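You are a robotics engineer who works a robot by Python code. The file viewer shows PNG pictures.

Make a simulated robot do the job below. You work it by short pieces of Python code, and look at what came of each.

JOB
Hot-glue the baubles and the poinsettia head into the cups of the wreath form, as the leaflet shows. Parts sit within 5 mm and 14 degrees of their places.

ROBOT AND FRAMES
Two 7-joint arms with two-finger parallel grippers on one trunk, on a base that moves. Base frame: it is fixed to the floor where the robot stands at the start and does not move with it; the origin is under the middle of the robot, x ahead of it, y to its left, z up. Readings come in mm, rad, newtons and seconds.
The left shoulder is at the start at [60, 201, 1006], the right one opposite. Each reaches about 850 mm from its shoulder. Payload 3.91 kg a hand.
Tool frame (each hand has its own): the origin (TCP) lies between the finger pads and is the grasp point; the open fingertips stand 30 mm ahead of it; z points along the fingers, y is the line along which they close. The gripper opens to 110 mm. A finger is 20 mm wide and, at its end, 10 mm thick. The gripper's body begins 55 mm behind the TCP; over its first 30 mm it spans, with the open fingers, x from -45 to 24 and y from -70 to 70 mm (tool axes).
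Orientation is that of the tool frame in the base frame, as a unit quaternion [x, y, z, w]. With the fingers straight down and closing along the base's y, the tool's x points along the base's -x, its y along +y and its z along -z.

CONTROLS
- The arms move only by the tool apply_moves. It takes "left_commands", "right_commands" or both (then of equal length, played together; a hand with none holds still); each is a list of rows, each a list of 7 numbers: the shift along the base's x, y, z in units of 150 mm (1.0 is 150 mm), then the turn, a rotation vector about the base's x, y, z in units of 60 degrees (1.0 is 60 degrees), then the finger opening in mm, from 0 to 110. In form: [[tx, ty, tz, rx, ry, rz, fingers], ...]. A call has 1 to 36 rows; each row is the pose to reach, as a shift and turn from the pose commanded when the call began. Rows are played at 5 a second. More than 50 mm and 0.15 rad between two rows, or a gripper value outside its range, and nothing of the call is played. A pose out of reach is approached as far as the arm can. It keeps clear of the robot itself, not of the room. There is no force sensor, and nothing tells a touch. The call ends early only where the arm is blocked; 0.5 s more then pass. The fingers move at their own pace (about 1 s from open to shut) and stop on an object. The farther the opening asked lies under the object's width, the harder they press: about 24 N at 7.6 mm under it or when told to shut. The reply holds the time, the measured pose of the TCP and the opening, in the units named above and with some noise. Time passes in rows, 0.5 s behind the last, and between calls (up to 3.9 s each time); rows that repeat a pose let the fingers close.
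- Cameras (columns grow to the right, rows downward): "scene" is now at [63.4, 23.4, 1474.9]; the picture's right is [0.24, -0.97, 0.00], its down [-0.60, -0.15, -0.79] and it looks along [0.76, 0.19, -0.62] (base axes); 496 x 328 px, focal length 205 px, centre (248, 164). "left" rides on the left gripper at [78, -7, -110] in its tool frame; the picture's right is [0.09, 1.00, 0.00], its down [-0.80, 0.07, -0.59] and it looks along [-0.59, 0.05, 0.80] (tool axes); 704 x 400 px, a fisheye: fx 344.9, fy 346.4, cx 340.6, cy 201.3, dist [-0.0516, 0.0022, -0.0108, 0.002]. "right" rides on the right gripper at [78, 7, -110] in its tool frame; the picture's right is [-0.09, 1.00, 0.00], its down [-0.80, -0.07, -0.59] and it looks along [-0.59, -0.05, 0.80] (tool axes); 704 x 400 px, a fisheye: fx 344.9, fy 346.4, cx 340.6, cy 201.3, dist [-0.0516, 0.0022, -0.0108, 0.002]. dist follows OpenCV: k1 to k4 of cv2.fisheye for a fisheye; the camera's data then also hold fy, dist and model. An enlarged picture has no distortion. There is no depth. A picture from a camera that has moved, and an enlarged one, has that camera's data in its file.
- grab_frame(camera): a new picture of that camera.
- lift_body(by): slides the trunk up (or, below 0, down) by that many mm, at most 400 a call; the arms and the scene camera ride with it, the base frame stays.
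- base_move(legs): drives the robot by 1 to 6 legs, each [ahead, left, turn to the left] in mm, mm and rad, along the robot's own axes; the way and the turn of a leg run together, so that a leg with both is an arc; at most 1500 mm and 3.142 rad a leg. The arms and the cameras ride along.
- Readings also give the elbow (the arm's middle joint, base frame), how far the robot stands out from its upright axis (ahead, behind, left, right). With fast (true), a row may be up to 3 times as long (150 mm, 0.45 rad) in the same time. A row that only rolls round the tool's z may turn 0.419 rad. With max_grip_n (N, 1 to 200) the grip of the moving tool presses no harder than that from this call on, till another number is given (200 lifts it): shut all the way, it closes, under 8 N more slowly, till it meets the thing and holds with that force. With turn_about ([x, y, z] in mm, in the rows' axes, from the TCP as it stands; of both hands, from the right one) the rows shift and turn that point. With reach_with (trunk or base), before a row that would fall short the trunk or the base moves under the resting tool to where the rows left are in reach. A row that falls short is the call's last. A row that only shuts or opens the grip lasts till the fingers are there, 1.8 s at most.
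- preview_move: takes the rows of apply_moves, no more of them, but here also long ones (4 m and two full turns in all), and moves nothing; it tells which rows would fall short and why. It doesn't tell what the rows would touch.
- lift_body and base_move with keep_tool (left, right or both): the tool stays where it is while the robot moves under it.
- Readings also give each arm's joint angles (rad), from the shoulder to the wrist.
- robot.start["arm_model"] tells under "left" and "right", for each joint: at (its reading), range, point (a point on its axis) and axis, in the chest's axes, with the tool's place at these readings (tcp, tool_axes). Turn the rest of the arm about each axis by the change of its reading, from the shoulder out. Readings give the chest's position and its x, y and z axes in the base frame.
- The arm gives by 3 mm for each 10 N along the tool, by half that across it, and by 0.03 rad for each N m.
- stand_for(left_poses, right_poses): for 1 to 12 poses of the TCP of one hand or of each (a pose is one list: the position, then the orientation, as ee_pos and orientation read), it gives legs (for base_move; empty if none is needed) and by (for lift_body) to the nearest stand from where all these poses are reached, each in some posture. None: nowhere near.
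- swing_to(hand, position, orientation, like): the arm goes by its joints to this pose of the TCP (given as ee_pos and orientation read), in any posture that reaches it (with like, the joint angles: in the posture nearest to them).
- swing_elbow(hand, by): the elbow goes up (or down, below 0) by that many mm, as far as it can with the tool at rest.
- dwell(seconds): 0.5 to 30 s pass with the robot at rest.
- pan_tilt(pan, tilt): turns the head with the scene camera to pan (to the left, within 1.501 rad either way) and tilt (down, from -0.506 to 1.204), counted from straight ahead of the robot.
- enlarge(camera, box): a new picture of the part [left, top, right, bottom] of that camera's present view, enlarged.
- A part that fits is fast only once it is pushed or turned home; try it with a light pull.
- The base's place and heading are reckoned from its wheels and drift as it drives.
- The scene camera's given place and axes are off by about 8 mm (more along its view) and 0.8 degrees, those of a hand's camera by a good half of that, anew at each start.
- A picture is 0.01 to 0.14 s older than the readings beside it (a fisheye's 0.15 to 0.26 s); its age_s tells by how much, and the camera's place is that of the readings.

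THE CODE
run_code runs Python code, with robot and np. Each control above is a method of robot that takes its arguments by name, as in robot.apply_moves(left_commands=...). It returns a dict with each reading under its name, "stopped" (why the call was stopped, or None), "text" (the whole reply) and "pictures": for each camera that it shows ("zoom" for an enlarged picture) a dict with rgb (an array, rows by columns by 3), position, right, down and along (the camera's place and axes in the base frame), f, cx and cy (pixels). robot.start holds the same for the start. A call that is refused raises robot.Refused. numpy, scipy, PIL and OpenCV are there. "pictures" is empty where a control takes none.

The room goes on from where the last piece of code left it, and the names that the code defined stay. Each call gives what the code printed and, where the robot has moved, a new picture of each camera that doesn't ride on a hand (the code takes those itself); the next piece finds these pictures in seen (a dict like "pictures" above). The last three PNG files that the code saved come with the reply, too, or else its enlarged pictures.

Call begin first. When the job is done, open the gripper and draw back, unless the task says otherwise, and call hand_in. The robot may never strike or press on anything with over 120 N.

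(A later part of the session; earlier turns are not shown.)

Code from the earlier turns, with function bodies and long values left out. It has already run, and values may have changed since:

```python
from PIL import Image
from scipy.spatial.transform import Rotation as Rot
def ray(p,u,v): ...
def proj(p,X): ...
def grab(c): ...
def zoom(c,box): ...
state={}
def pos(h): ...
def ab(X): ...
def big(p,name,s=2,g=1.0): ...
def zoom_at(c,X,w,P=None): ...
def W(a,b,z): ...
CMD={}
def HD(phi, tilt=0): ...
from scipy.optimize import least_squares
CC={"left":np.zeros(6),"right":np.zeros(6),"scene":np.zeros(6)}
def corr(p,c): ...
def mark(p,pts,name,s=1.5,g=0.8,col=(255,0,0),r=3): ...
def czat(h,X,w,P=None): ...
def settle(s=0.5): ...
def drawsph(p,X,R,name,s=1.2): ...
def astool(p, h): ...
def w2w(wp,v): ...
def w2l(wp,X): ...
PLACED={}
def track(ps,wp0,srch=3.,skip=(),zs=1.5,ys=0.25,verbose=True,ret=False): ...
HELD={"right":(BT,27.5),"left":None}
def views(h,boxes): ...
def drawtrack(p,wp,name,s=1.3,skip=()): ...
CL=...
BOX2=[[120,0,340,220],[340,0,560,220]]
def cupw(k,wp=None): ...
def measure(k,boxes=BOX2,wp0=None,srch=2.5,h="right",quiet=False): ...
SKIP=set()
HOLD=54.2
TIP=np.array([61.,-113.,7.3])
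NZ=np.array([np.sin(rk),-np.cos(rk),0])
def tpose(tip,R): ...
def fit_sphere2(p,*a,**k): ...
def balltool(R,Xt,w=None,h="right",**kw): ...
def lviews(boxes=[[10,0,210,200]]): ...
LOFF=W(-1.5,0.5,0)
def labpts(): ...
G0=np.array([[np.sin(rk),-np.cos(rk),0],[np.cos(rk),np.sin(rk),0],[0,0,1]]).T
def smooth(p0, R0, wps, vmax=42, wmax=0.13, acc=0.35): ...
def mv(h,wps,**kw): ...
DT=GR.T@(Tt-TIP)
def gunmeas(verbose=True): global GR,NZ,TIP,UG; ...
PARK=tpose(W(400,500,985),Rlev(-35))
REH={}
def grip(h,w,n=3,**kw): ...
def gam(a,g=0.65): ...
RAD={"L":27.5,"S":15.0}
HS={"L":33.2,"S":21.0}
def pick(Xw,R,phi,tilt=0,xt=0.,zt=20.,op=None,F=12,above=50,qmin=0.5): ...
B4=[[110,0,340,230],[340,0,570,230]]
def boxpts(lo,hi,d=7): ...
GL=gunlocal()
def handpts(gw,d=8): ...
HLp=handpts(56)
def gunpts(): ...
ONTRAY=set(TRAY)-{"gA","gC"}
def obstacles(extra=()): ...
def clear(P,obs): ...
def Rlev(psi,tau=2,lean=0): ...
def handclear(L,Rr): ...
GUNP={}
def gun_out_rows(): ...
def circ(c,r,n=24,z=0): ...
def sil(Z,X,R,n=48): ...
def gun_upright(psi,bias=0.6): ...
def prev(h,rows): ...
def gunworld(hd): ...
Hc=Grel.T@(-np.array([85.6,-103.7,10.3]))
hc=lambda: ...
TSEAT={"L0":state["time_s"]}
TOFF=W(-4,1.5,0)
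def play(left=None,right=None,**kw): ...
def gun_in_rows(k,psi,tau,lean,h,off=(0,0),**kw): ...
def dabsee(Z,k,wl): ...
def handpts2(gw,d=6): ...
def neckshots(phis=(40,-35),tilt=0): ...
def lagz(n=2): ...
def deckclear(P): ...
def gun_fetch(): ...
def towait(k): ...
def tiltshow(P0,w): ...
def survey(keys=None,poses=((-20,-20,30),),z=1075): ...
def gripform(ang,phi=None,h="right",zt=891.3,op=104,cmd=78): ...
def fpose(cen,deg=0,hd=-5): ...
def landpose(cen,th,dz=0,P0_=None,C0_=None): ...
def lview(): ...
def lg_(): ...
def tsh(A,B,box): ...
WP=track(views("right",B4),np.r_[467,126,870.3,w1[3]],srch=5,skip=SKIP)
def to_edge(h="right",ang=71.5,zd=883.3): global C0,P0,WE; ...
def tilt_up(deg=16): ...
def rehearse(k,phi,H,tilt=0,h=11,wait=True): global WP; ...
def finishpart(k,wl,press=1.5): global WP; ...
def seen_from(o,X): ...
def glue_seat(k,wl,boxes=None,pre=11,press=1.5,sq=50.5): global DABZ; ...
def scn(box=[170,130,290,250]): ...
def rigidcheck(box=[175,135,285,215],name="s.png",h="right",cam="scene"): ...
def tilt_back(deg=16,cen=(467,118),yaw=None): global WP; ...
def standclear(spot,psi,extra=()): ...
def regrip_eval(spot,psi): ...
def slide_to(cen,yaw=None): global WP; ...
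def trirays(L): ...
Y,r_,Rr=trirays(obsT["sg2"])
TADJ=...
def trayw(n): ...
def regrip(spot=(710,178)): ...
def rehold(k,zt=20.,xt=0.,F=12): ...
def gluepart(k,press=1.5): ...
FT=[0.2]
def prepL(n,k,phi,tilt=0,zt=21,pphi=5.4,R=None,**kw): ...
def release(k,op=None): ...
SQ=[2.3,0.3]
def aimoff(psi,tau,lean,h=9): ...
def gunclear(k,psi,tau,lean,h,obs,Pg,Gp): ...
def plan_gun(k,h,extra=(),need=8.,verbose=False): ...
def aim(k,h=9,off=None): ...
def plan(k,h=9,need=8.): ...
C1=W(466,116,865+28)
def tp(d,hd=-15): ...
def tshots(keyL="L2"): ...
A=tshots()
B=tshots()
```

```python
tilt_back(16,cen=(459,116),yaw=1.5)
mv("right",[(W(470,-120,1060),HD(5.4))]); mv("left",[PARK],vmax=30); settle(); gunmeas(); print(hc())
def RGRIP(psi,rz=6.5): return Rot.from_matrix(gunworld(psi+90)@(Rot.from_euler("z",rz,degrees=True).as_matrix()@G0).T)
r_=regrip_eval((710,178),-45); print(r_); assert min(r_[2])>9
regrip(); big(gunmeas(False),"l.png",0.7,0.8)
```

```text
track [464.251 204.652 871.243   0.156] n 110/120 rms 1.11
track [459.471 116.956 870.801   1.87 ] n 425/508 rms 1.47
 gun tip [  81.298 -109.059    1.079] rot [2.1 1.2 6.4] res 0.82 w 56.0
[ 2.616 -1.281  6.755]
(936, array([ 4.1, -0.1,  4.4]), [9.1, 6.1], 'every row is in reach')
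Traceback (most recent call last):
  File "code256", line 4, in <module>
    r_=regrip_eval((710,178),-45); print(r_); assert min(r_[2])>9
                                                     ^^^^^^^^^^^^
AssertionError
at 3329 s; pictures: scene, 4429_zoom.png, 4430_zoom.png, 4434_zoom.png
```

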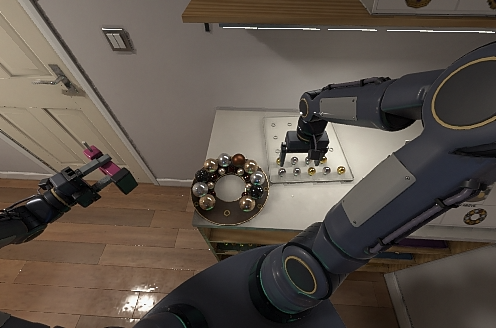

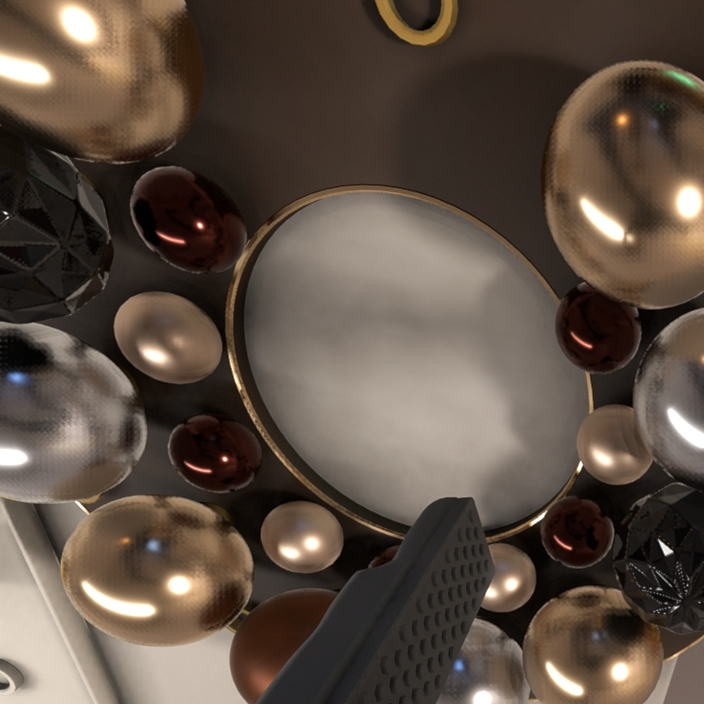

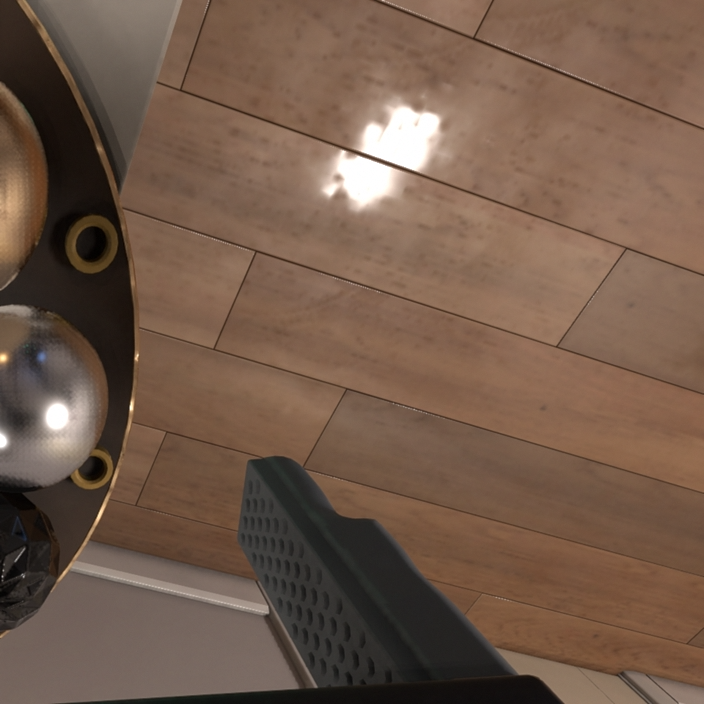

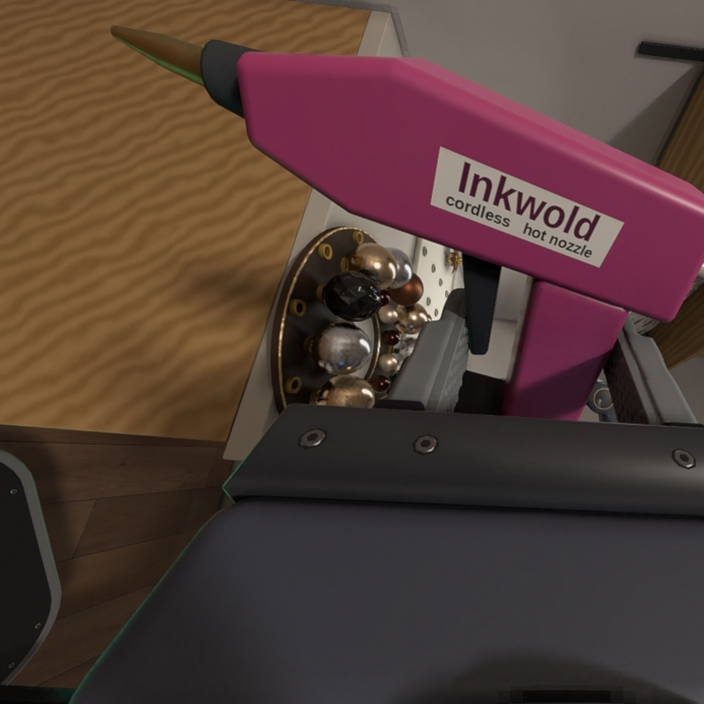

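```python
def regrip_eval(spot,psi,extra=(),reach=True):
    Ru=gun_upright(psi,1.0); zs=985.3-Ru.apply(TIP)[2]; p1=W(*spot,zs-1); Rg=RGRIP(psi); p2=p1+Ru.apply(hc())-Rg.apply([-3,0.3,4])
    obs=obstacles(extra); c=[]
    for hp in (handpts(70,6),handpts2(70,4)):
      for p,R in ((p1,Ru),(p2,Rg)):
        P=R.apply(hp)+p; D=np.linalg.norm(P[:,None]-obs[0][None],axis=2)-obs[1]; i,j=np.unravel_index(D.argmin(),D.shape); c.append((round(float(D.min()),1),hp[i].round(),ab(obs[0][j]).round()))
    t=prev("left",smooth(*CMD["left"],[(W(560,330,1060),Rlev(psi)),(W(*spot,1030),Rlev(psi)),(W(*spot,1012),Ru),(p1,Ru),(p2,Rg),(p2+W(3,0,0),Rg)],vmax=100,wmax=0.3,acc=1)) if reach else ""
    return c,t[:130]
for spot,psi in [((710,178),-45),((712,178),-45),((708,178),-48),((704,178),-50)]:
    c,t=regrip_eval(spot,psi); print(spot,psi,t); [print("   ",x) for x in c]
Image.new("RGB",(8,8)).save("z.png")
```

```text
(710, 178) -45 every row is in reach
    (9.1, array([ -45.,   72., -135.]), array([534., 201., 902.]))
    (6.1, array([ -45.,   72., -135.]), array([534., 201., 902.]))
    (32.6, array([-24.,  72., -78.]), array([564., 150., 902.]))
    (32.2, array([-24.,  72., -85.]), array([564., 150., 902.]))
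(712, 178) -45 every row is in reach
    (10.4, array([ -45.,   72., -135.]), array([534., 201., 902.]))
    (7.8, array([ -45.,   72., -135.]), array([534., 201., 902.]))
    (33.8, array([-24.,  72., -78.]), array([564., 150., 902.]))
    (33.4, array([-24.,  72., -89.]), array([564., 150., 902.]))
(708, 178) -48 left hand would fall short: row 10 (row 10: joint 4 at its end (1 is at the shoulder); short by 14.0 mm and 0.017 rad; the last po
    (13.6, array([ -45.,   72., -129.]), array([534., 201., 902.]))
    (10.4, array([ -45.,   72., -135.]), array([534., 201., 902.]))
    (34.3, array([-24.,  72., -70.]), array([564., 150., 902.]))
    (34.5, array([-24.,  72., -78.]), array([564., 150., 902.]))
(704, 178) -50 left hand would fall short: row 10 (row 10: joint 4 at its end (1 is at the shoulder); short by 19.0 mm and 0.035 rad; the last po
    (14.6, array([ -45.,   72., -118.]), array([534., 201., 902.]))
    (11.8, array([ -45.,   72., -129.]), array([534., 201., 902.]))
    (33.3, array([-24.,  72., -62.]), array([564., 150., 902.]))
    (34.1, array([-24.,  72., -70.]), array([564., 150., 902.]))
at 3329 s; pictures: scene, z.png
```

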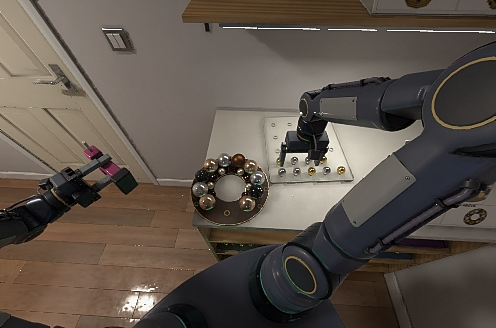

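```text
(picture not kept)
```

```python
regrip((711,178)); big(gunmeas(False),"l.png",0.7,0.8)
```

```text
clear 49.1 225
 gun tip [  81.653 -108.683    0.968] rot [2.2 1.2 6.5] res 0.84 w 56.6
 gun tip [  81.658 -108.679    0.965] rot [2.2 1.2 6.5] res 0.84 w 56.6
 gun tip [  81.634 -108.677    0.896] rot [2.2 1.3 6.5] res 0.83 w 56.4
 lag [-0.1 -0.5 -0.1] [ 2.703 -1.09   6.755]
 gun tip [  81.551 -107.852   -0.072] rot [2.4 1.7 6.5] res 0.82 w 70.5
[ 2.57  -0.354  6.66 ] up [ 0.039 -0.057  0.998] tip [805.2   261.335 984.508]
 heading 47.5636548781605 turn 6.519408999801061
 gun tip [  81.726 -106.561   12.529] rot [-0.5 -3.9  6.9] res 0.92 w 70.5
 hc [2.129 0.53  6.618]
 hc [-2.712  0.227  3.581]
 gun tip [  77.961 -109.308    9.49 ] rot [-0.1 -4.2  7.1] res 0.84 w 56.0
[-1.894 -2.389  3.932]
 gun tip [  79.815 -108.008    6.852] rot [ 0.1 -2.1  8. ] res 0.84 w 56.3
[-2.025 -2.488  4.24 ] [0.391, 0.649, -0.051, 1.806, -1.752, -1.311, -1.009]
at 3370 s; pictures: scene, l.png
```

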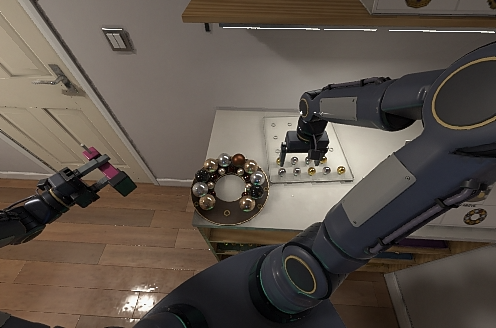

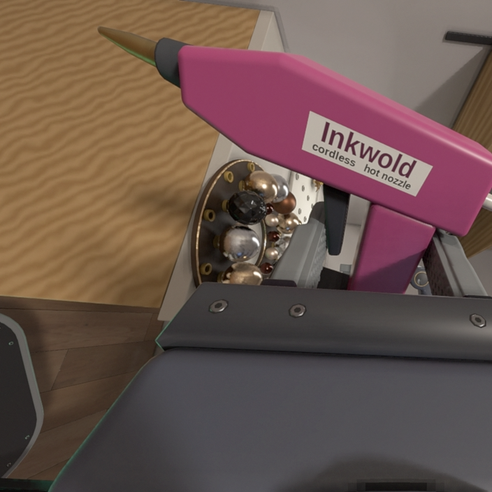

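```python
RS=RAD["S"]
a=pick(trayw("ss1")+TOFF,RS,5.4,xt=6.0,zt=21,F=12); ONTRAY.discard("ss1"); Image.fromarray(a).save("p.png")
vs=neckshots((40,-35)); print(balltool(RS,HELD["right"][0])[:2])
```

```text
hover [533.396 -86.096 886.193] [533.163 -86.099 886.8  ] 0.91
 at [533.167 -86.31  886.453] [ 0.201 -0.206 -0.001] 0.89
 held [ 5.666 -0.137 20.208] 0.96 30.9 30.9
[0.66, 0.68]
(array([ 5.939, -0.119, 19.616]), 0.8833333333333333)
at 3387 s; pictures: scene, p.png, l.png
```

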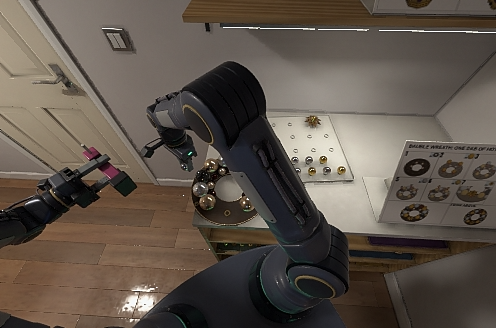

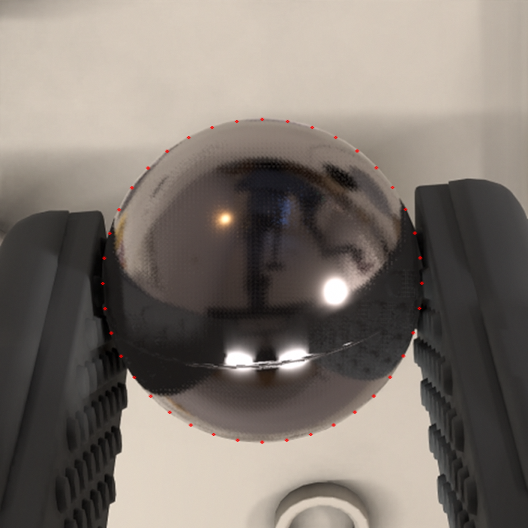

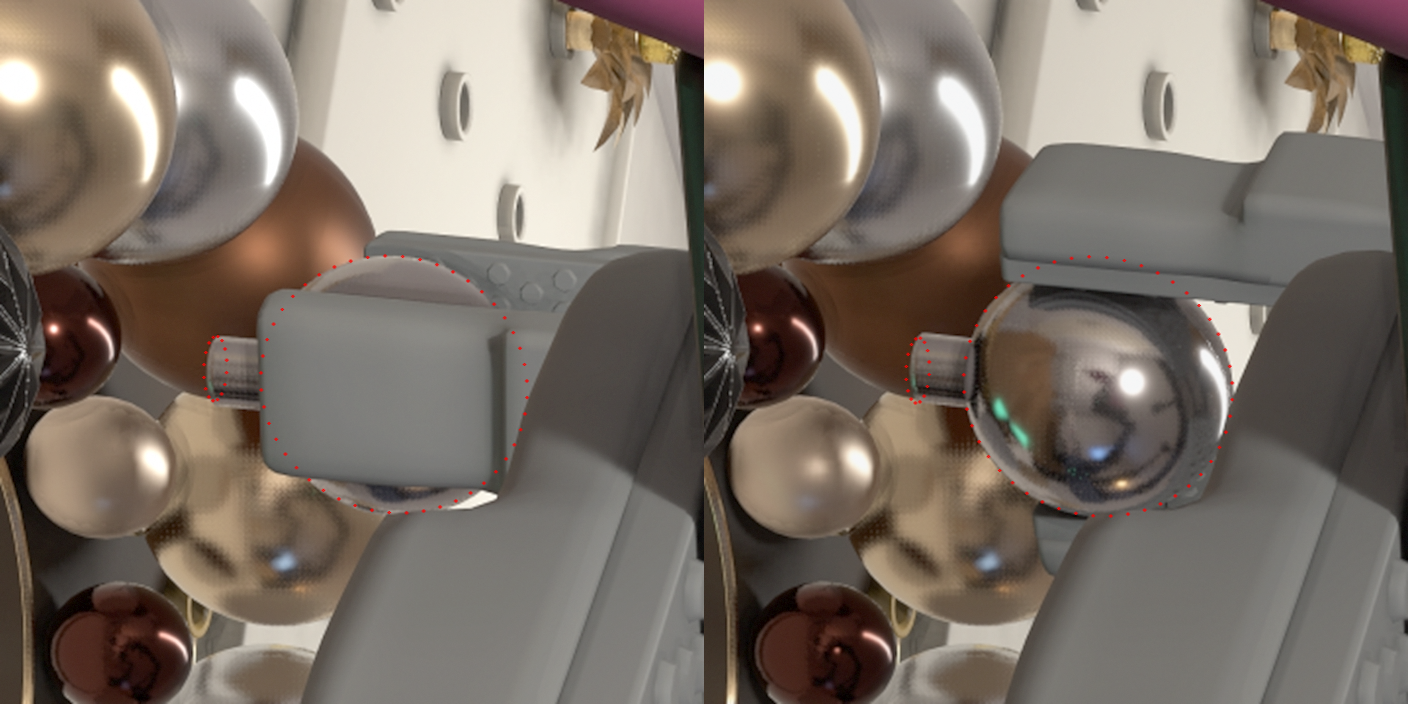

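```python
def outv(k): v=w2w(WP,CL[k])-w2w(WP,[0,0,0]); v[2]=0; return v/np.linalg.norm(v)
def fingerpts(gw,d=1.5):
    P=[]
    for s in (1,-1):
        for z0,z1,th in [(6,30,10.5),(-55,6,19)]:
            ys=sorted([s*gw/2,s*(gw/2+th)]); P.append(boxpts([-10,ys[0],z0],[10,ys[1],z1],d))
    return np.vstack(P)
def sclear(k,Rh=None,X=None,gw=None,dxy=(0,0,0)):
    Rh=Rh or REH[k]["R"]; X=HELD["right"][0] if X is None else X; c=cupw(k)+[0,0,HS["S"]]+dxy; C,Rr=obstacles(); keep=np.linalg.norm(C-c,axis=1)>5; C,Rr=C[keep],Rr[keep]
    b=min((np.linalg.norm(C-(c+[0,0,z]),axis=1)-Rr-RS).min() for z in (0,6,12))
    f=[round(float((np.linalg.norm((Rh.apply(fingerpts(g)-X)+c)[:,None]-C[None],axis=2)-Rr).min()),1) for g in (31,39)]
    return round(float(b),1),f
rehearse("S2",62+WP[3],HS["S"],wait=False); print(state["right_joint angles"],sclear("S2"))
r=REH["S2"]; o=outv("S2")*3
mv("right",[(r["hov"]+o,None),(np.r_[(r["hov"]+o)[:2],r["z"]+40],None)]); mv("right",[(np.r_[(r["hov"]+o)[:2],r["z"]+18],None)],vmax=10); settle()
e,w,ps,st=measure("S2",B4); print(r["R"].inv().apply(e))
Z=views("right",[[270,60,410,200]])[0]; c=cupw("S2",w)
a=mark(Z,circ(c+[0,0,3],5.07,16)+circ(c+[0,0,3],8.15,20)+sil(Z,CMD["right"][0]+Z["Rm"].apply(HELD["right"][0]),RS,30),None,1,0.6,r=1)
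Image.fromarray(a).save("r.png"); drawtrack(ps[0],w,"t0.png",1); drawtrack(ps[1],w,"t1.png",1)
```

```text
in hand [ 5.807 -0.125 19.874] 0.97
  part-cup [ -0.777   0.078 119.138] wp [460.602 116.414 871.023   2.129] n 283 frac 0.89 rms 1.30
[-0.354, 0.892, -0.094, 1.302, -0.298, 1.075, -0.122] (1.0, [1.1, 1.0])
  part-cup [ 1.621  2.801 37.908] wp [459.815 116.535 870.918   1.923] n 186 frac 0.94 rms 1.40
[ -3.228  -0.222 -37.908]
at 3394 s; pictures: scene, r.png, t0.png, t1.png
```

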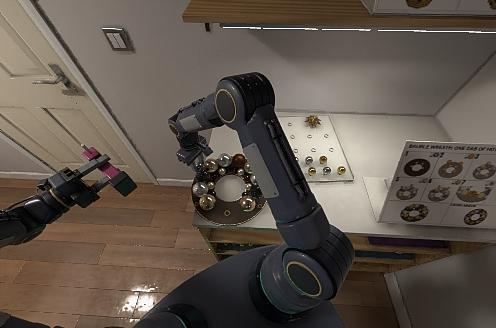

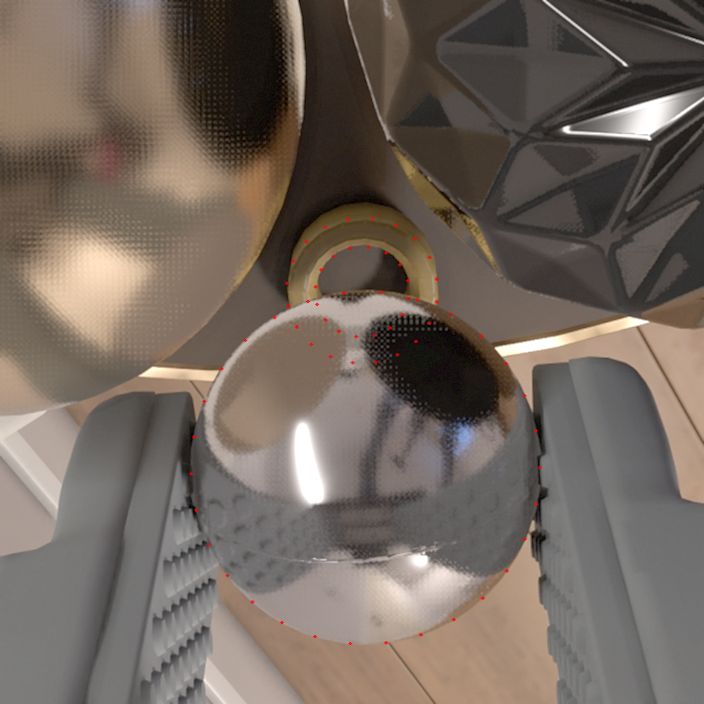

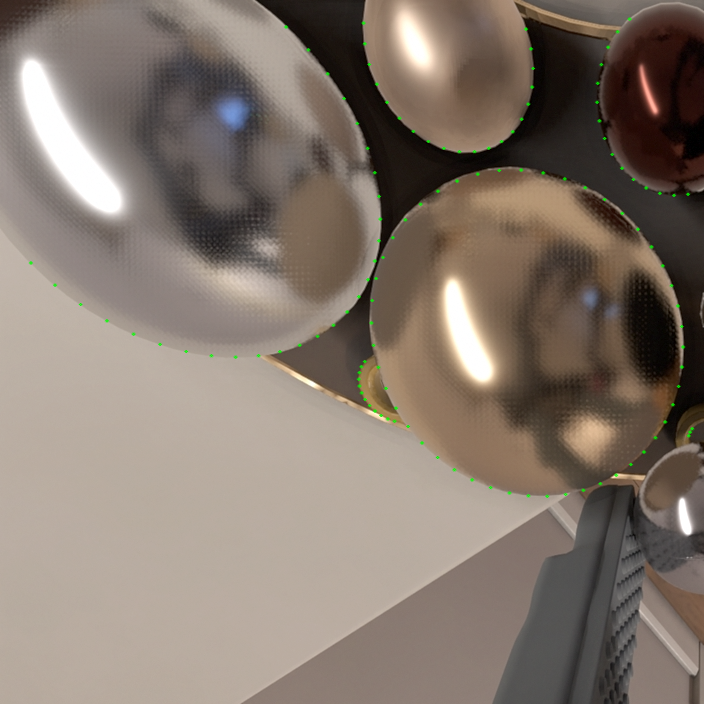

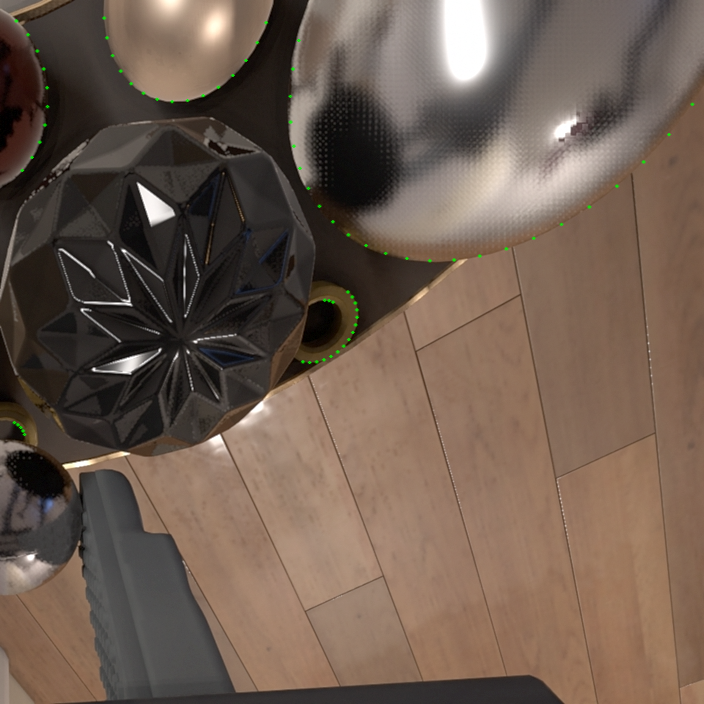

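```python
def neckoff(Rh): v=Rh.apply([0,0,21.]); return np.r_[v[:2],0]
def smeasure(k,boxes=None,wp0=None,srch=2.5):
    e,w,ps,st=measure(k,boxes or B4,wp0=wp0,srch=srch,quiet=True); return e+neckoff(CMD["right"][1]),w,ps,st
def rt(k,e): o=outv(k); return np.round([e@o,e@np.cross([0,0,1],o),e[2]-HS[k[0]]],2)
def sreh(k,phi,lean=4.5):
    global WP
    X0,R=HELD["right"]; sgn=np.sign(W(np.cos(np.radians(phi)),np.sin(np.radians(phi)),0)@outv(k)); assert sgn*X0[0]>4
    Rh=HD(phi,-sgn*lean); H=HS["S"]; tcp=cupw(k)+[0,0,H]-Rh.apply(X0)-neckoff(Rh); c=CMD["right"][0]
    mv("right",[(np.r_[c[:2],max(c[2],1010)],None),(np.r_[tcp[:2],1010],Rh)]); settle()
    X,q,Zt=balltool(R,X0); print(" in hand",X,round(q,2),"q",state["right_joint angles"]); assert q>0.6; HELD["right"]=(X,R)
    e,w,ps,st=smeasure(k,BOX2,srch=4); WP=w.copy(); WP[2]=870.3
    REH[k]=dict(hov=CMD["right"][0]-np.r_[e[:2],0]+outv(k)*2.5,R=Rh,z=CMD["right"][0][2]-(e[2]-H),H=H,first=(0,0),pre=17); r=REH[k]
    print(" clear ball/fingers",sclear(k,dxy=-neckoff(Rh)))
    mv("right",[(np.r_[r["hov"][:2],r["z"]+40],None)]); mv("right",[(np.r_[r["hov"][:2],r["z"]+17],None)],vmax=12); settle()
    e,w,ps,st=smeasure(k); print(" at pre",rt(k,e),st); c=CMD["right"][0]; r["hov"][:2]=(c-e+outv(k)*1.0)[:2]; r["z"]=c[2]-(e[2]-H); WP=np.r_[w[:2],870.3,w[3]]
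def cupshot(k,w,Z=None):
    Z=Z or views("right",[[280,60,400,180]])[0]; c=cupw(k,w)
    return mark(Z,circ(c+[0,0,3],5.07,12)+circ(c+[0,0,3],8.15,16),None,0.75,0.55,r=1)
def sprobe(k,off=(0,0),depth=0.8):
    r=REH[k]; H=r["H"]; Rh=r["R"]
    settle(); e,w,ps,st=smeasure(k); c=CMD["right"][0]; zs=c[2]-(e[2]-H); o=outv(k); xy=(c-e+o*off[0]+np.cross([0,0,1],o)*off[1])[:2]; e0=e
    play(right=[(np.r_[xy,zs+z],Rh) for z in (12,8.5,7)]); settle(); e1,w1,_,_=smeasure(k,wp0=w)
    play(right=[(np.r_[xy,zs+z],Rh) for z in (5,3,depth)]); settle(); lg,v=lagz(3); e2,w2,_,_=smeasure(k,wp0=w)
    print(" pre",rt(k,e0),"above rim",rt(k,e1),"down",rt(k,e2),"lag %.1f"%lg,"form",w.round(1),w2.round(1))
    Z=views("right",[[250,60,450,260]])[0]; big(Z,"r.png",0.9,0.6)
    mv("right",[(np.r_[xy,zs+8],Rh),(np.r_[r["hov"][:2],zs+24],Rh)],vmax=6); return lg
sreh("S2",62+WP[3]); lg=sprobe("S2")
```

```text
in hand [ 5.764 -0.127 19.967] 0.96 q [-0.36, 0.944, -0.096, 1.211, -0.295, 1.187, -0.134]
 clear ball/fingers (2.2, [3.9, 3.7])
 at pre [ 3.19  0.53 17.63] (187, 0.9396984924623115, np.float64(1.4406621092993062))
 pre [ 3.14  0.44 17.57] above rim [-0.9  -0.58  7.25] down [-0.32 -0.55  0.89] lag 0.7 form [460.9 115.6 871.1   2.1] [460.3 116.3 871.    2. ]
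at 3406 s; pictures: scene, r.png
```

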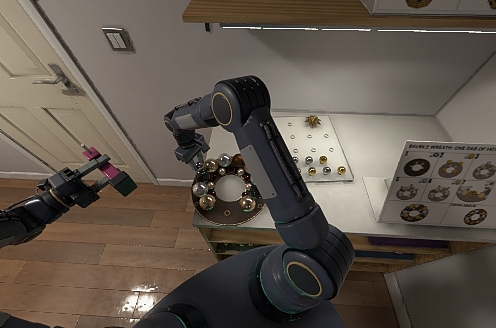

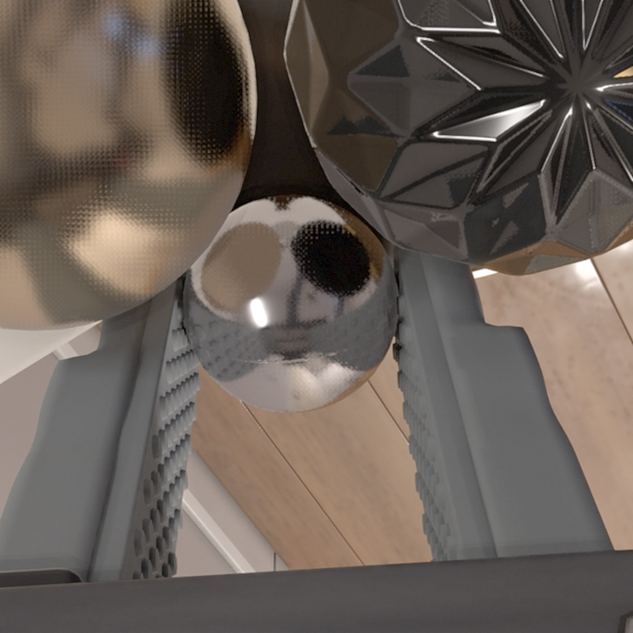

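```python
def sseat(k,press,t1):
    r=REH[k]; H=r["H"]; Rh=r["R"]; o=outv(k); tg=np.cross([0,0,1],o); bias=o*r.get("bias",0.15)
    settle(); e,w,ps,st=smeasure(k); SH[0]=cupshot(k,w); print("  pre",rt(k,e),st[0])
    if st[0]<25 or np.hypot(*e[:2])>4: raise RuntimeError("lost track")
    c=CMD["right"][0]; zs=c[2]-(e[2]-H); xy=(c-(e-bias)*0.8)[:2]; play(right=[(np.r_[xy,zs+z],Rh) for z in (12,8.5,7.2)])
    for i,t in enumerate([(0,0),(0,0),(0.8,0),(0,0.8),(0,-0.8),(-0.6,0)]):
        settle(); e,w,ps,st=smeasure(k,wp0=np.r_[w[:2],870.8,w[3]]); d=e-bias-o*t[0]-tg*t[1]; d[2]=0; print("  rim",rt(k,e))
        if st[0]<25 or np.hypot(*e[:2])>3: raise RuntimeError("lost track")
        c=CMD["right"][0]; zs=c[2]-(e[2]-H); xy=(c-d*0.75)[:2] if np.linalg.norm(d)>0.4 else c[:2]
        play(right=[(np.r_[xy,zs+z],Rh) for z in (6.3,3.5,0.5,-press)]); t2=state["time_s"]; settle(); lg,v=lagz(1)
        e2,w2,ps,st=smeasure(k,wp0=np.r_[w[:2],w[2]-press,w[3]],srch=5); print("  try",t,"lag %.1f"%lg,rt(k,e2),"at %.1f s"%(t2-t1))
        if lg<3.9 and e2[2]-H<2.2: return e2,w2
        play(right=[(np.r_[xy,zs+z],Rh) for z in (3,7.5)])
    mv("right",[(np.r_[xy,zs+12],Rh),(np.r_[r["hov"][:2],zs+40],Rh)],vmax=8); raise RuntimeError("not seated")
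SH=[None]
def srelease(k):
    X,R=HELD["right"]; grip("right",2*R+8,3); HELD["right"]=None; c=CMD["right"][0]; o=outv(k)
    mv("right",[(c+o*4+[0,0,2],None),(c+o*7+[0,0,45],None)],vmax=10); mv("right",[(np.r_[(c+o*7)[:2],1010],None)]); settle()
    H=HS["S"]; PLACED[k]=(CL[k]+[0,0,H],-R)
    ps=views("right",BOX2); w=track(ps,WP,srch=3,skip=SKIP,verbose=False)
    Xg=cupw(k,w)+[0,0,H]; u,v=proj(corr(grab("right"),CC["right"]),Xg); hw=48
    l,t=int(np.clip(u-hw,0,704-2*hw)),int(np.clip(v-hw,0,400-2*hw)); Z=views("right",[[l,t,l+2*hw,t+2*hw]])[0]
    X,_,q=fit_sphere2(Z,Xg+o*1.5,R,srch=3.5); oo=Z["position"]; Xz=oo+(X-oo)*(Xg[2]-oo[2])/(X[2]-oo[2]); l2=w2l(w,Xz)-CL[k]
    print(" placed",k,"free",rt(k,X-cupw(k,w)),"at seat z",rt(k,Xz-cupw(k,w)),round(q,2)); PLACED[k]=(CL[k]+l2,R); return drawsph(Z,X,R,None,0.75),w
def sglue(k,press=1.5,sq=50.5):
    global WP,DABZ
    p,wl=aim(k,h=9); X0,R=HELD["right"]; X,q,_=balltool(R,X0); r=REH[k]
    if q>0.6 and np.linalg.norm(X-X0)>1.3: print(" slid in hand",X0,X); play(left=gun_out_rows()); raise RuntimeError("slid")
    L=gun_out_rows()
    for dl in range(3,14):
        Rr=[tuple(CMD["right"])]*dl+smooth(*CMD["right"],[(r["hov"],r["R"]),(np.r_[r["hov"][:2],r["z"]+r["pre"]],None)],vmax=47,acc=0.4)
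        c=handclear([l[:2] for l in L],Rr)
        if c>32: break
    print(" rows",len(L),len(Rr),"hand clearance %.0f"%c); assert c>32
    P=lviews([None])[0]; u,v=proj(P,cupw(k,wl)); l,t=int(np.clip(u-32,0,640)),int(np.clip(v-35,0,330)); box=[l,t,l+70,t+70]; d0=lviews([box])[0]
    w1=grip("left",sq,2); t1=state["time_s"]; d1=lviews([box])[0]; DABZ=(d0,d1,k,wl); print(" squeeze w",w1,dabsee(d1,k,wl))
    Image.fromarray(np.hstack([gam(d0["rgb"]),gam(d1["rgb"])])).resize((1056,528)).save("dab.png")
    if w1>54: grip("left",HOLD,1); raise RuntimeError("trigger not pulled")
    play(left=L,right=Rr)
    e,w=sseat(k,press,t1); a,w=srelease(k); Image.fromarray(np.hstack([SH[0],a])).save("r.png"); TSEAT[k]=state["time_s"]; WP=np.r_[w[:2],870.3,w[3]]
    gunmeas(); print(hc())
SQ[0]=0.3
plan("S2")
```

```text
nozzle off vertical 14
 gun plan (-40, 0, 32, 8.1)
at 3408 s; pictures: scene
```

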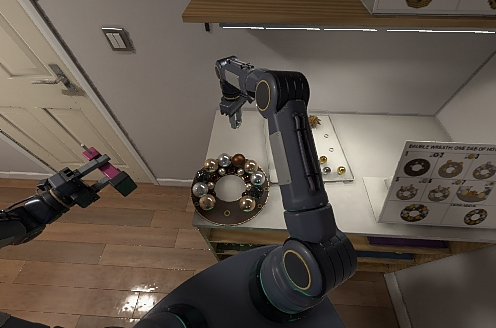

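```python
def pathcheck(k,h=9):
    psi,tau,lean,cl=GUNP[k]; off=aimoff(psi,tau,lean,h); obs=obstacles(); Pg=gunpts(); Gp=GL@GR.T+TIP
    rin=gun_in_rows(k,psi,tau,lean,h,off,vmax=12,wmax=0.03,acc=1); c=rin[-1]; tz=(c[0]+c[1].apply(TIP))[2]
    rout=smooth(*c,[(c[0]+[0,0,952-tz],None),PARK],vmax=44,wmax=0.08,acc=0.34); pts=[c]+rout; dense=[]
    for a_,b_ in zip(pts[:-1],pts[1:]): dense+=smooth(*a_,[b_],vmax=10,acc=1)
    out=[]
    for rows in (rin,dense):
        v=[(clear(r[1].apply(Pg)+r[0],obs),deckclear(r[1].apply(Gp)+r[0]),deckclear(r[1].apply(HLp)+r[0])) for r in rows]; out.append(np.round(np.min(v,0),1))
    print(" path in",out[0],"out",out[1]); return min(out[0].min(),out[1].min())
assert pathcheck("S2")>5
sglue("S2")
```

```text
path in [ 9.2 99.  52.2] out [11.7 99.  59.4]
 gun tip [  81.219 -107.116    4.671] rot [ 0.3 -0.4  8.8] res 0.79 w 56.3
 tip-aim [-0.8  2.1 38.3] wl [459.2 116.6 869.    1.8] 149 0.71 1.91 lag [-1.6  0.   0.8]
 tip-aim [ 1.1 -0.8  8.9] wl [458.2 117.3 869.1   1.9] 76 0.83 1.62 lag [-0.1 -1.2  1.2]
 tip-aim [-0.4  0.4  9.2] wl [458.5 117.1 869.    1.8] 78 0.84 1.76 lag [-0.9 -0.4  0.5]
 rows 11 11 hand clearance 88
 squeeze w 53.5 (np.float64(0.09851184238105219), array([ 0.5, -1. ]))
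  pre [ 0.75 -3.06 17.95] 181
  rim [ 0.22 -0.26  6.74]
  try (0, 0) lag 2.0 [ 0.5  -0.09  0.73] at 6.2 s
 placed S2 free [ 2.12 -0.1   1.34] at seat z [ 2.41 -0.13 -0.  ] 0.99
 gun tip [ 131.658 -208.036  197.208] rot [105.1   8.9  16.1] res 1.40 w 55.5
[  63.381 -256.885  301.089]
at 3428 s; pictures: scene, dab.png, r.png
```

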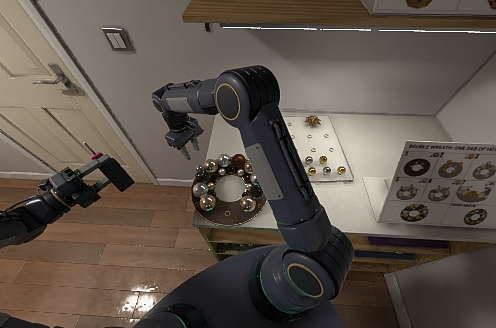

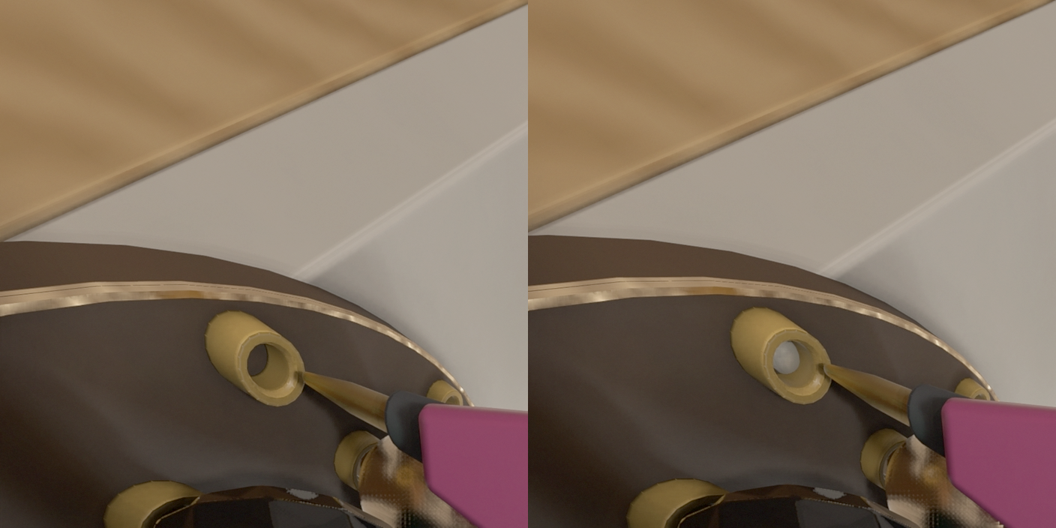

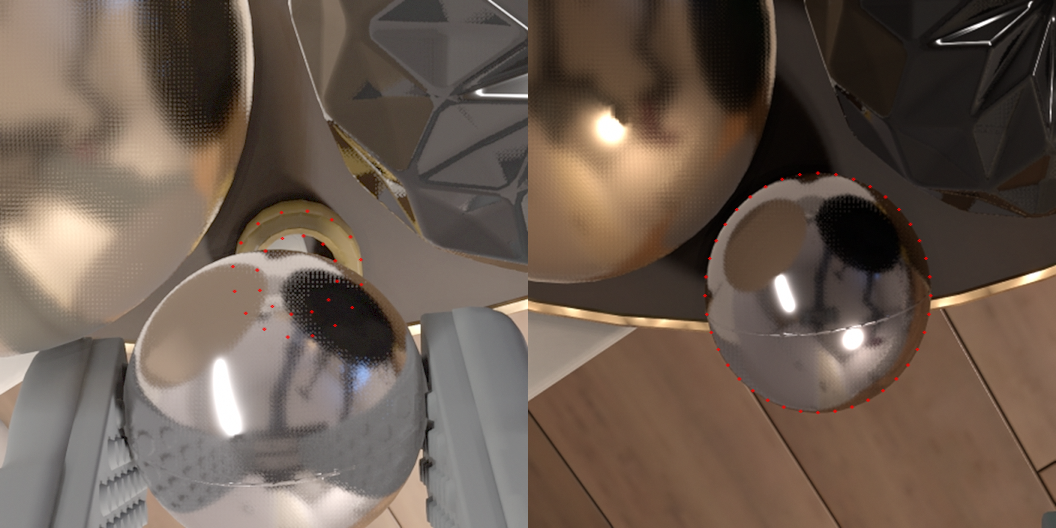

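```python
P=grab("left"); big(P,"l.png",1.6,0.8); big(zoom("scene",[30,120,170,230]),"s.png",2,0.8); print(state["left_grip_width"],ab(pos("left")))
```

```text
55.5 [ 359.914  440.589 1096.   ]
at 3428 s; pictures: l.png, s.png
```

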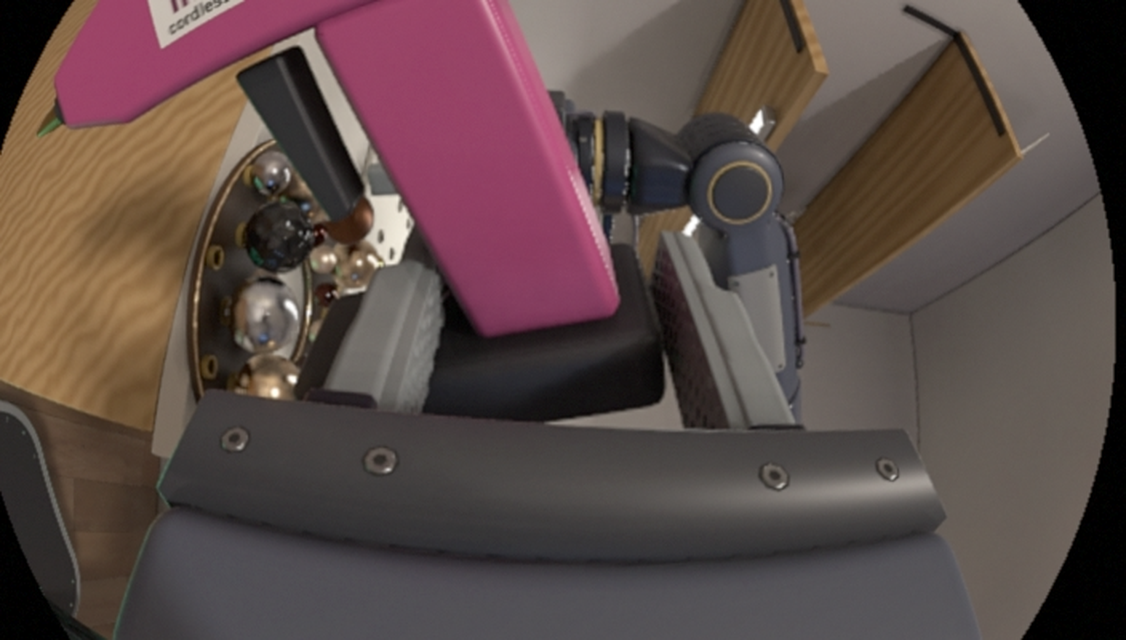

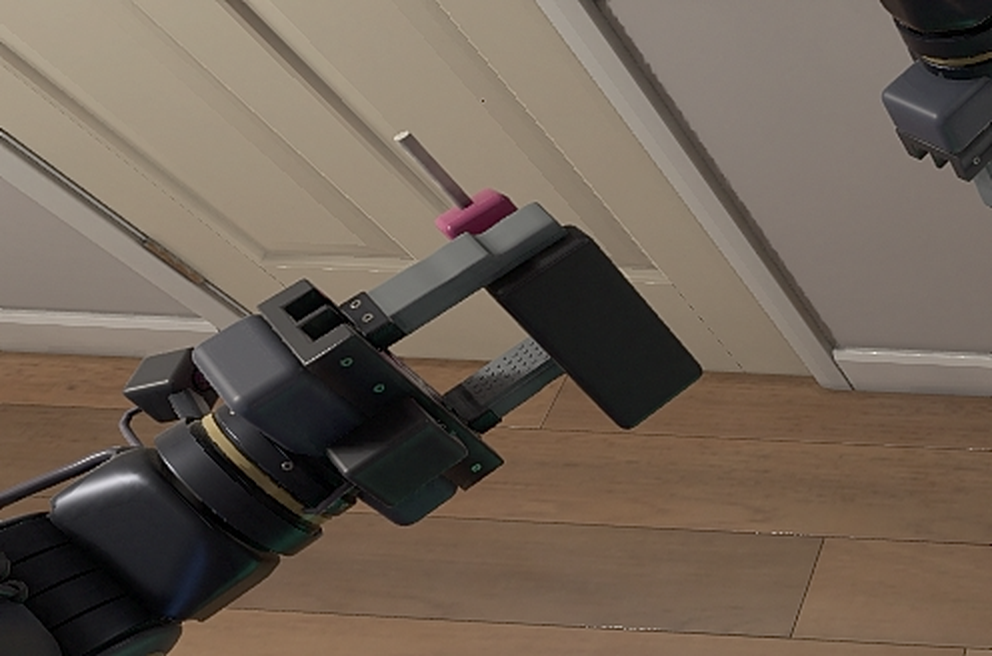

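```python
Za=zoom("left",[170,90,510,330]); big(Za,"l.png",1.5,0.55); Zb=zoom("scene",[85,145,140,200]); big(Zb,"s.png",2.2,0.55)
print(Hc,G0,DT); print(state["time_s"])
```

```text
[-125.296  -46.263    0.   ] [[ 0.165  0.986  0.   ]
 [-0.986  0.165  0.   ]
 [ 0.     0.     1.   ]] [ 0.998 -1.075  3.664]
3427.8
at 3428 s; pictures: l.png, s.png
```

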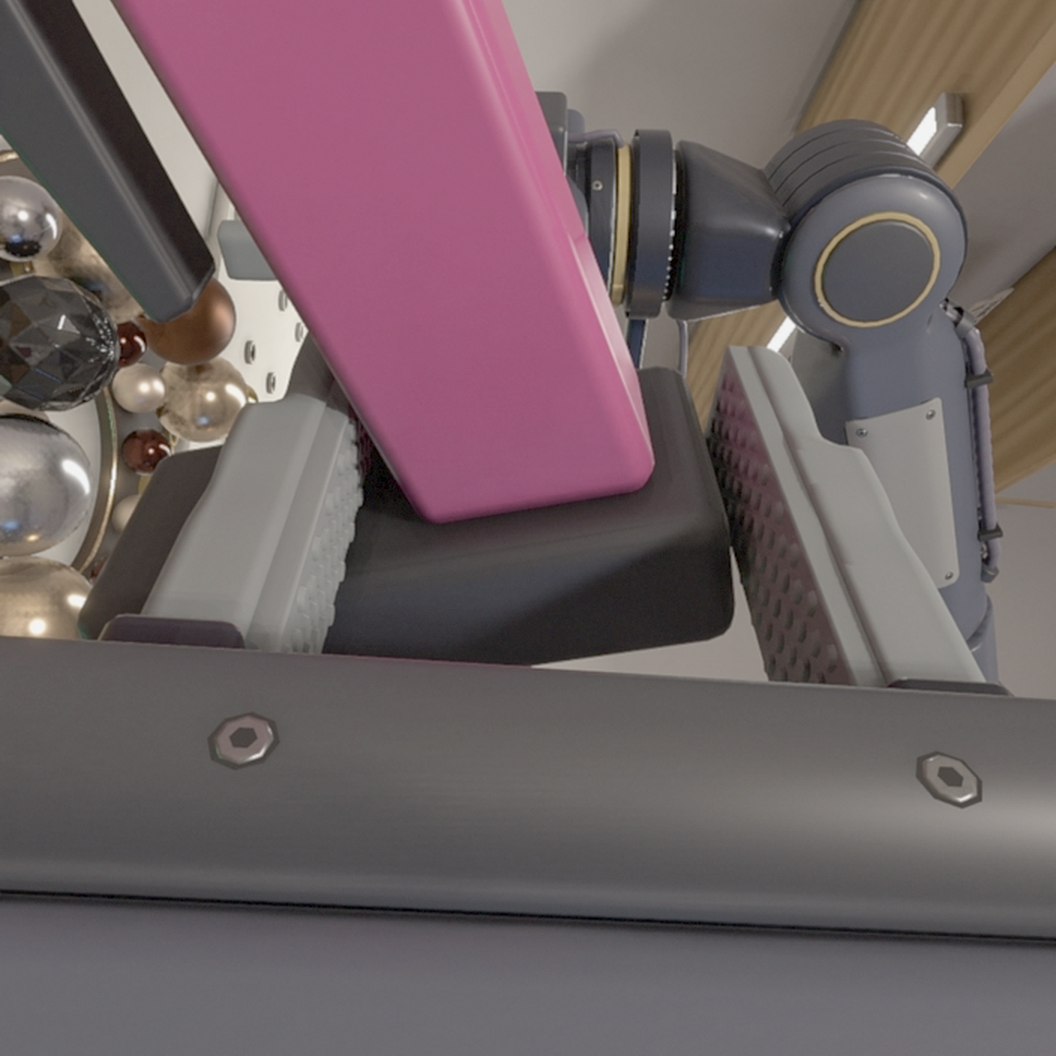

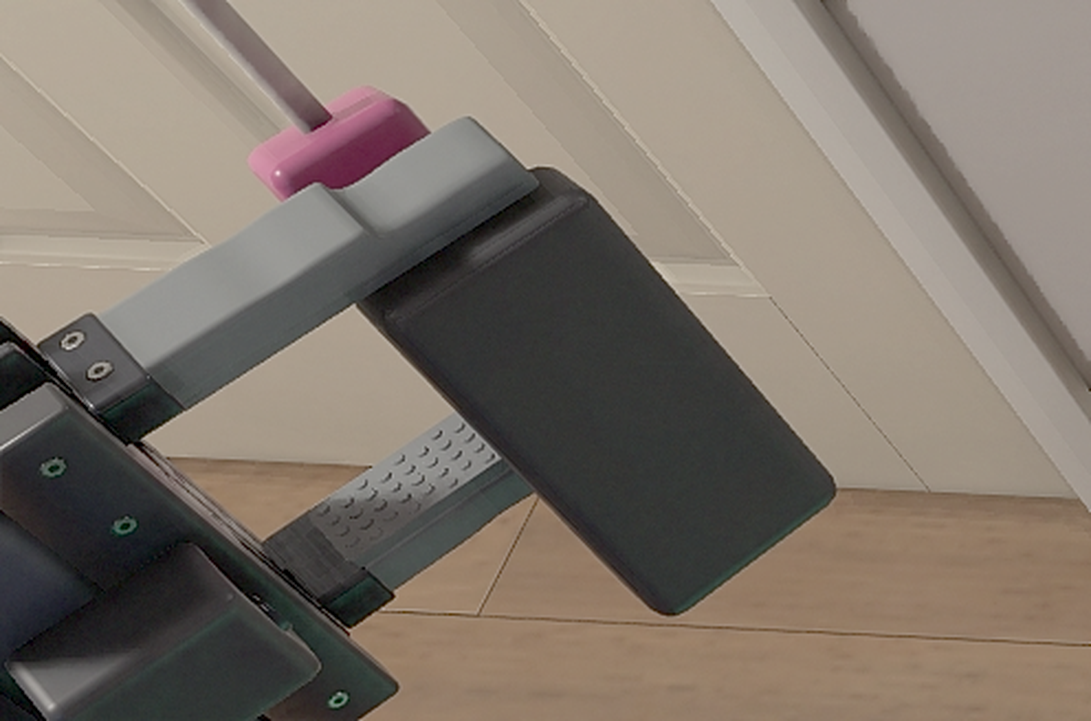

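```python
Pt=astool(P,"left"); Zt=astool(Za,"left")
cor=[(Pt,(23.8,84.4),np.array([0,0,0.])),(Pt,(103,29.4),labpts()[3]-DT),
     (Zt,(722/1.5,505/1.5),[-168,-98,-24]),(Zt,(735/1.5,632/1.5),[-168,-126,-24]),(Zt,(682/1.5,370/1.5),[-168,-98,24]),(Zt,(76/1.5,630/1.5),[-72,-98,-24]),(Zt,(172/1.5,453/1.5),[-72,-98,24])]
def fgun(x,cor): 
    R=Rot.from_rotvec(x[3:]).as_matrix()@G0; return np.concatenate([(np.array(proj(p,R@np.array(X,float)+x[:3]))-uv)*(2 if p is Pt else 1) for p,uv,X in cor])
s=least_squares(fgun,np.r_[100,-130,0,0,0,-0.3],args=(cor,)); print(s.x[:3],np.degrees(s.x[3:]),s.fun.round(1))
Rn=Rot.from_rotvec(s.x[3:]).as_matrix()@G0; Tn=s.x[:3]
for nm,X in dict(foot_rear_top=[-168,-98,0],foot_rear_bot=[-168,-126,0],foot_front_top=[-72,-98,0],Hc=Hc,barrel=[-100,0,0]).items(): print(nm,(Rn@np.array(X,float)+Tn).round(1))
# handle corners from the picture, on the plane w=-15.5
def ongun(p,uv,w):
    o=p["position"]; d=ray(p,*uv); n=Rn[:,2]; t=((Tn+n*w-o)@n)/(d@n); return (Rn.T@(o+t*d-Tn)).round(1)
for nm,p,uv,w in [("handle front bottom",Zt,(430/1.5,520/1.5),-14),("handle rear bottom",Zt,(650/1.5,487/1.5),-14),("handle front top",Pt,(317/1.6,30/1.6),-14),("trigger end front",Zt,(150/1.5,320/1.5),-7),("trigger end rear",Zt,(195/1.5,305/1.5),-7),("trigger top front",Pt,(238/1.6,72/1.6),-7)]:
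    g=ongun(p,uv,w); print(nm,g,(Rn@g+Tn).round(1))
mark(Zt,list(GL@Rn.T+Tn),"l.png",1.2,0.55,r=1)
```

```text
[  48.729 -166.37     9.138] [  2.548   0.123 -26.136] [  3.5   2.7   7.6   2.7   4.1   2.6   3.8  10.6  -8.6 -16.3  -3.    0.9  -6.   -3.2]
foot_rear_top [ 2.9 22.5 17. ]
foot_rear_bot [-23.9  30.5  17.1]
foot_front_top [-24.6 -69.4  12.8]
Hc [ 40.3 -33.2  14.9]
barrel [ 77.3 -70.7  13.5]
Traceback (most recent call last):
  File "code266", line 13, in <module>
    g=ongun(p,uv,w); print(nm,g,(Rn@g+Tn).round(1))
  File "code266", line 11, in ongun
    o=p["position"]; d=ray(p,*uv); n=Rn[:,2]; t=((Tn+n*w-o)@n)/(d@n); return (Rn.T@(o+t*d-Tn)).round(1)
                                                                                      ~^~
ValueError: operands could not be broadcast together with shapes (2,) (2,3)
at 3428 s; pictures: none, as the robot has not moved
```

```python
TIP=Tn.copy(); GR=Rn.copy(); NZ=GR[:,0]; UG=GR[:,1]
mv("right",[(np.r_[CMD["right"][0][:2],1060],None),(W(470,-120,1060),HD(5.4))])
rows=smooth(*CMD["left"],[(W(560,350,1096),None),(W(690,190,1085),Rlev(-45)),(W(700,150,1060),None)],vmax=16,wmax=0.02,acc=0.12)
obs=obstacles(); Pg=gunpts(); print(min(clear(r[1].apply(Pg)+r[0],obs) for r in rows),handclear(rows,[tuple(CMD["right"])]),len(rows)); t=prev("left",rows[::3]); print(t); assert t.startswith("every")
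play(left=rows); settle(); print(state["left_grip_width"]); big(grab("left"),"l.png",1.6,0.8); big(zoom_at("scene",CMD["left"][0]+[0,0,-50],110),"s.png",1.6,0.7)
```

```text
23.15898118676364 234.35828132522806 37
every row is in reach
55.5
at 3440 s; pictures: scene, l.png, s.png
```

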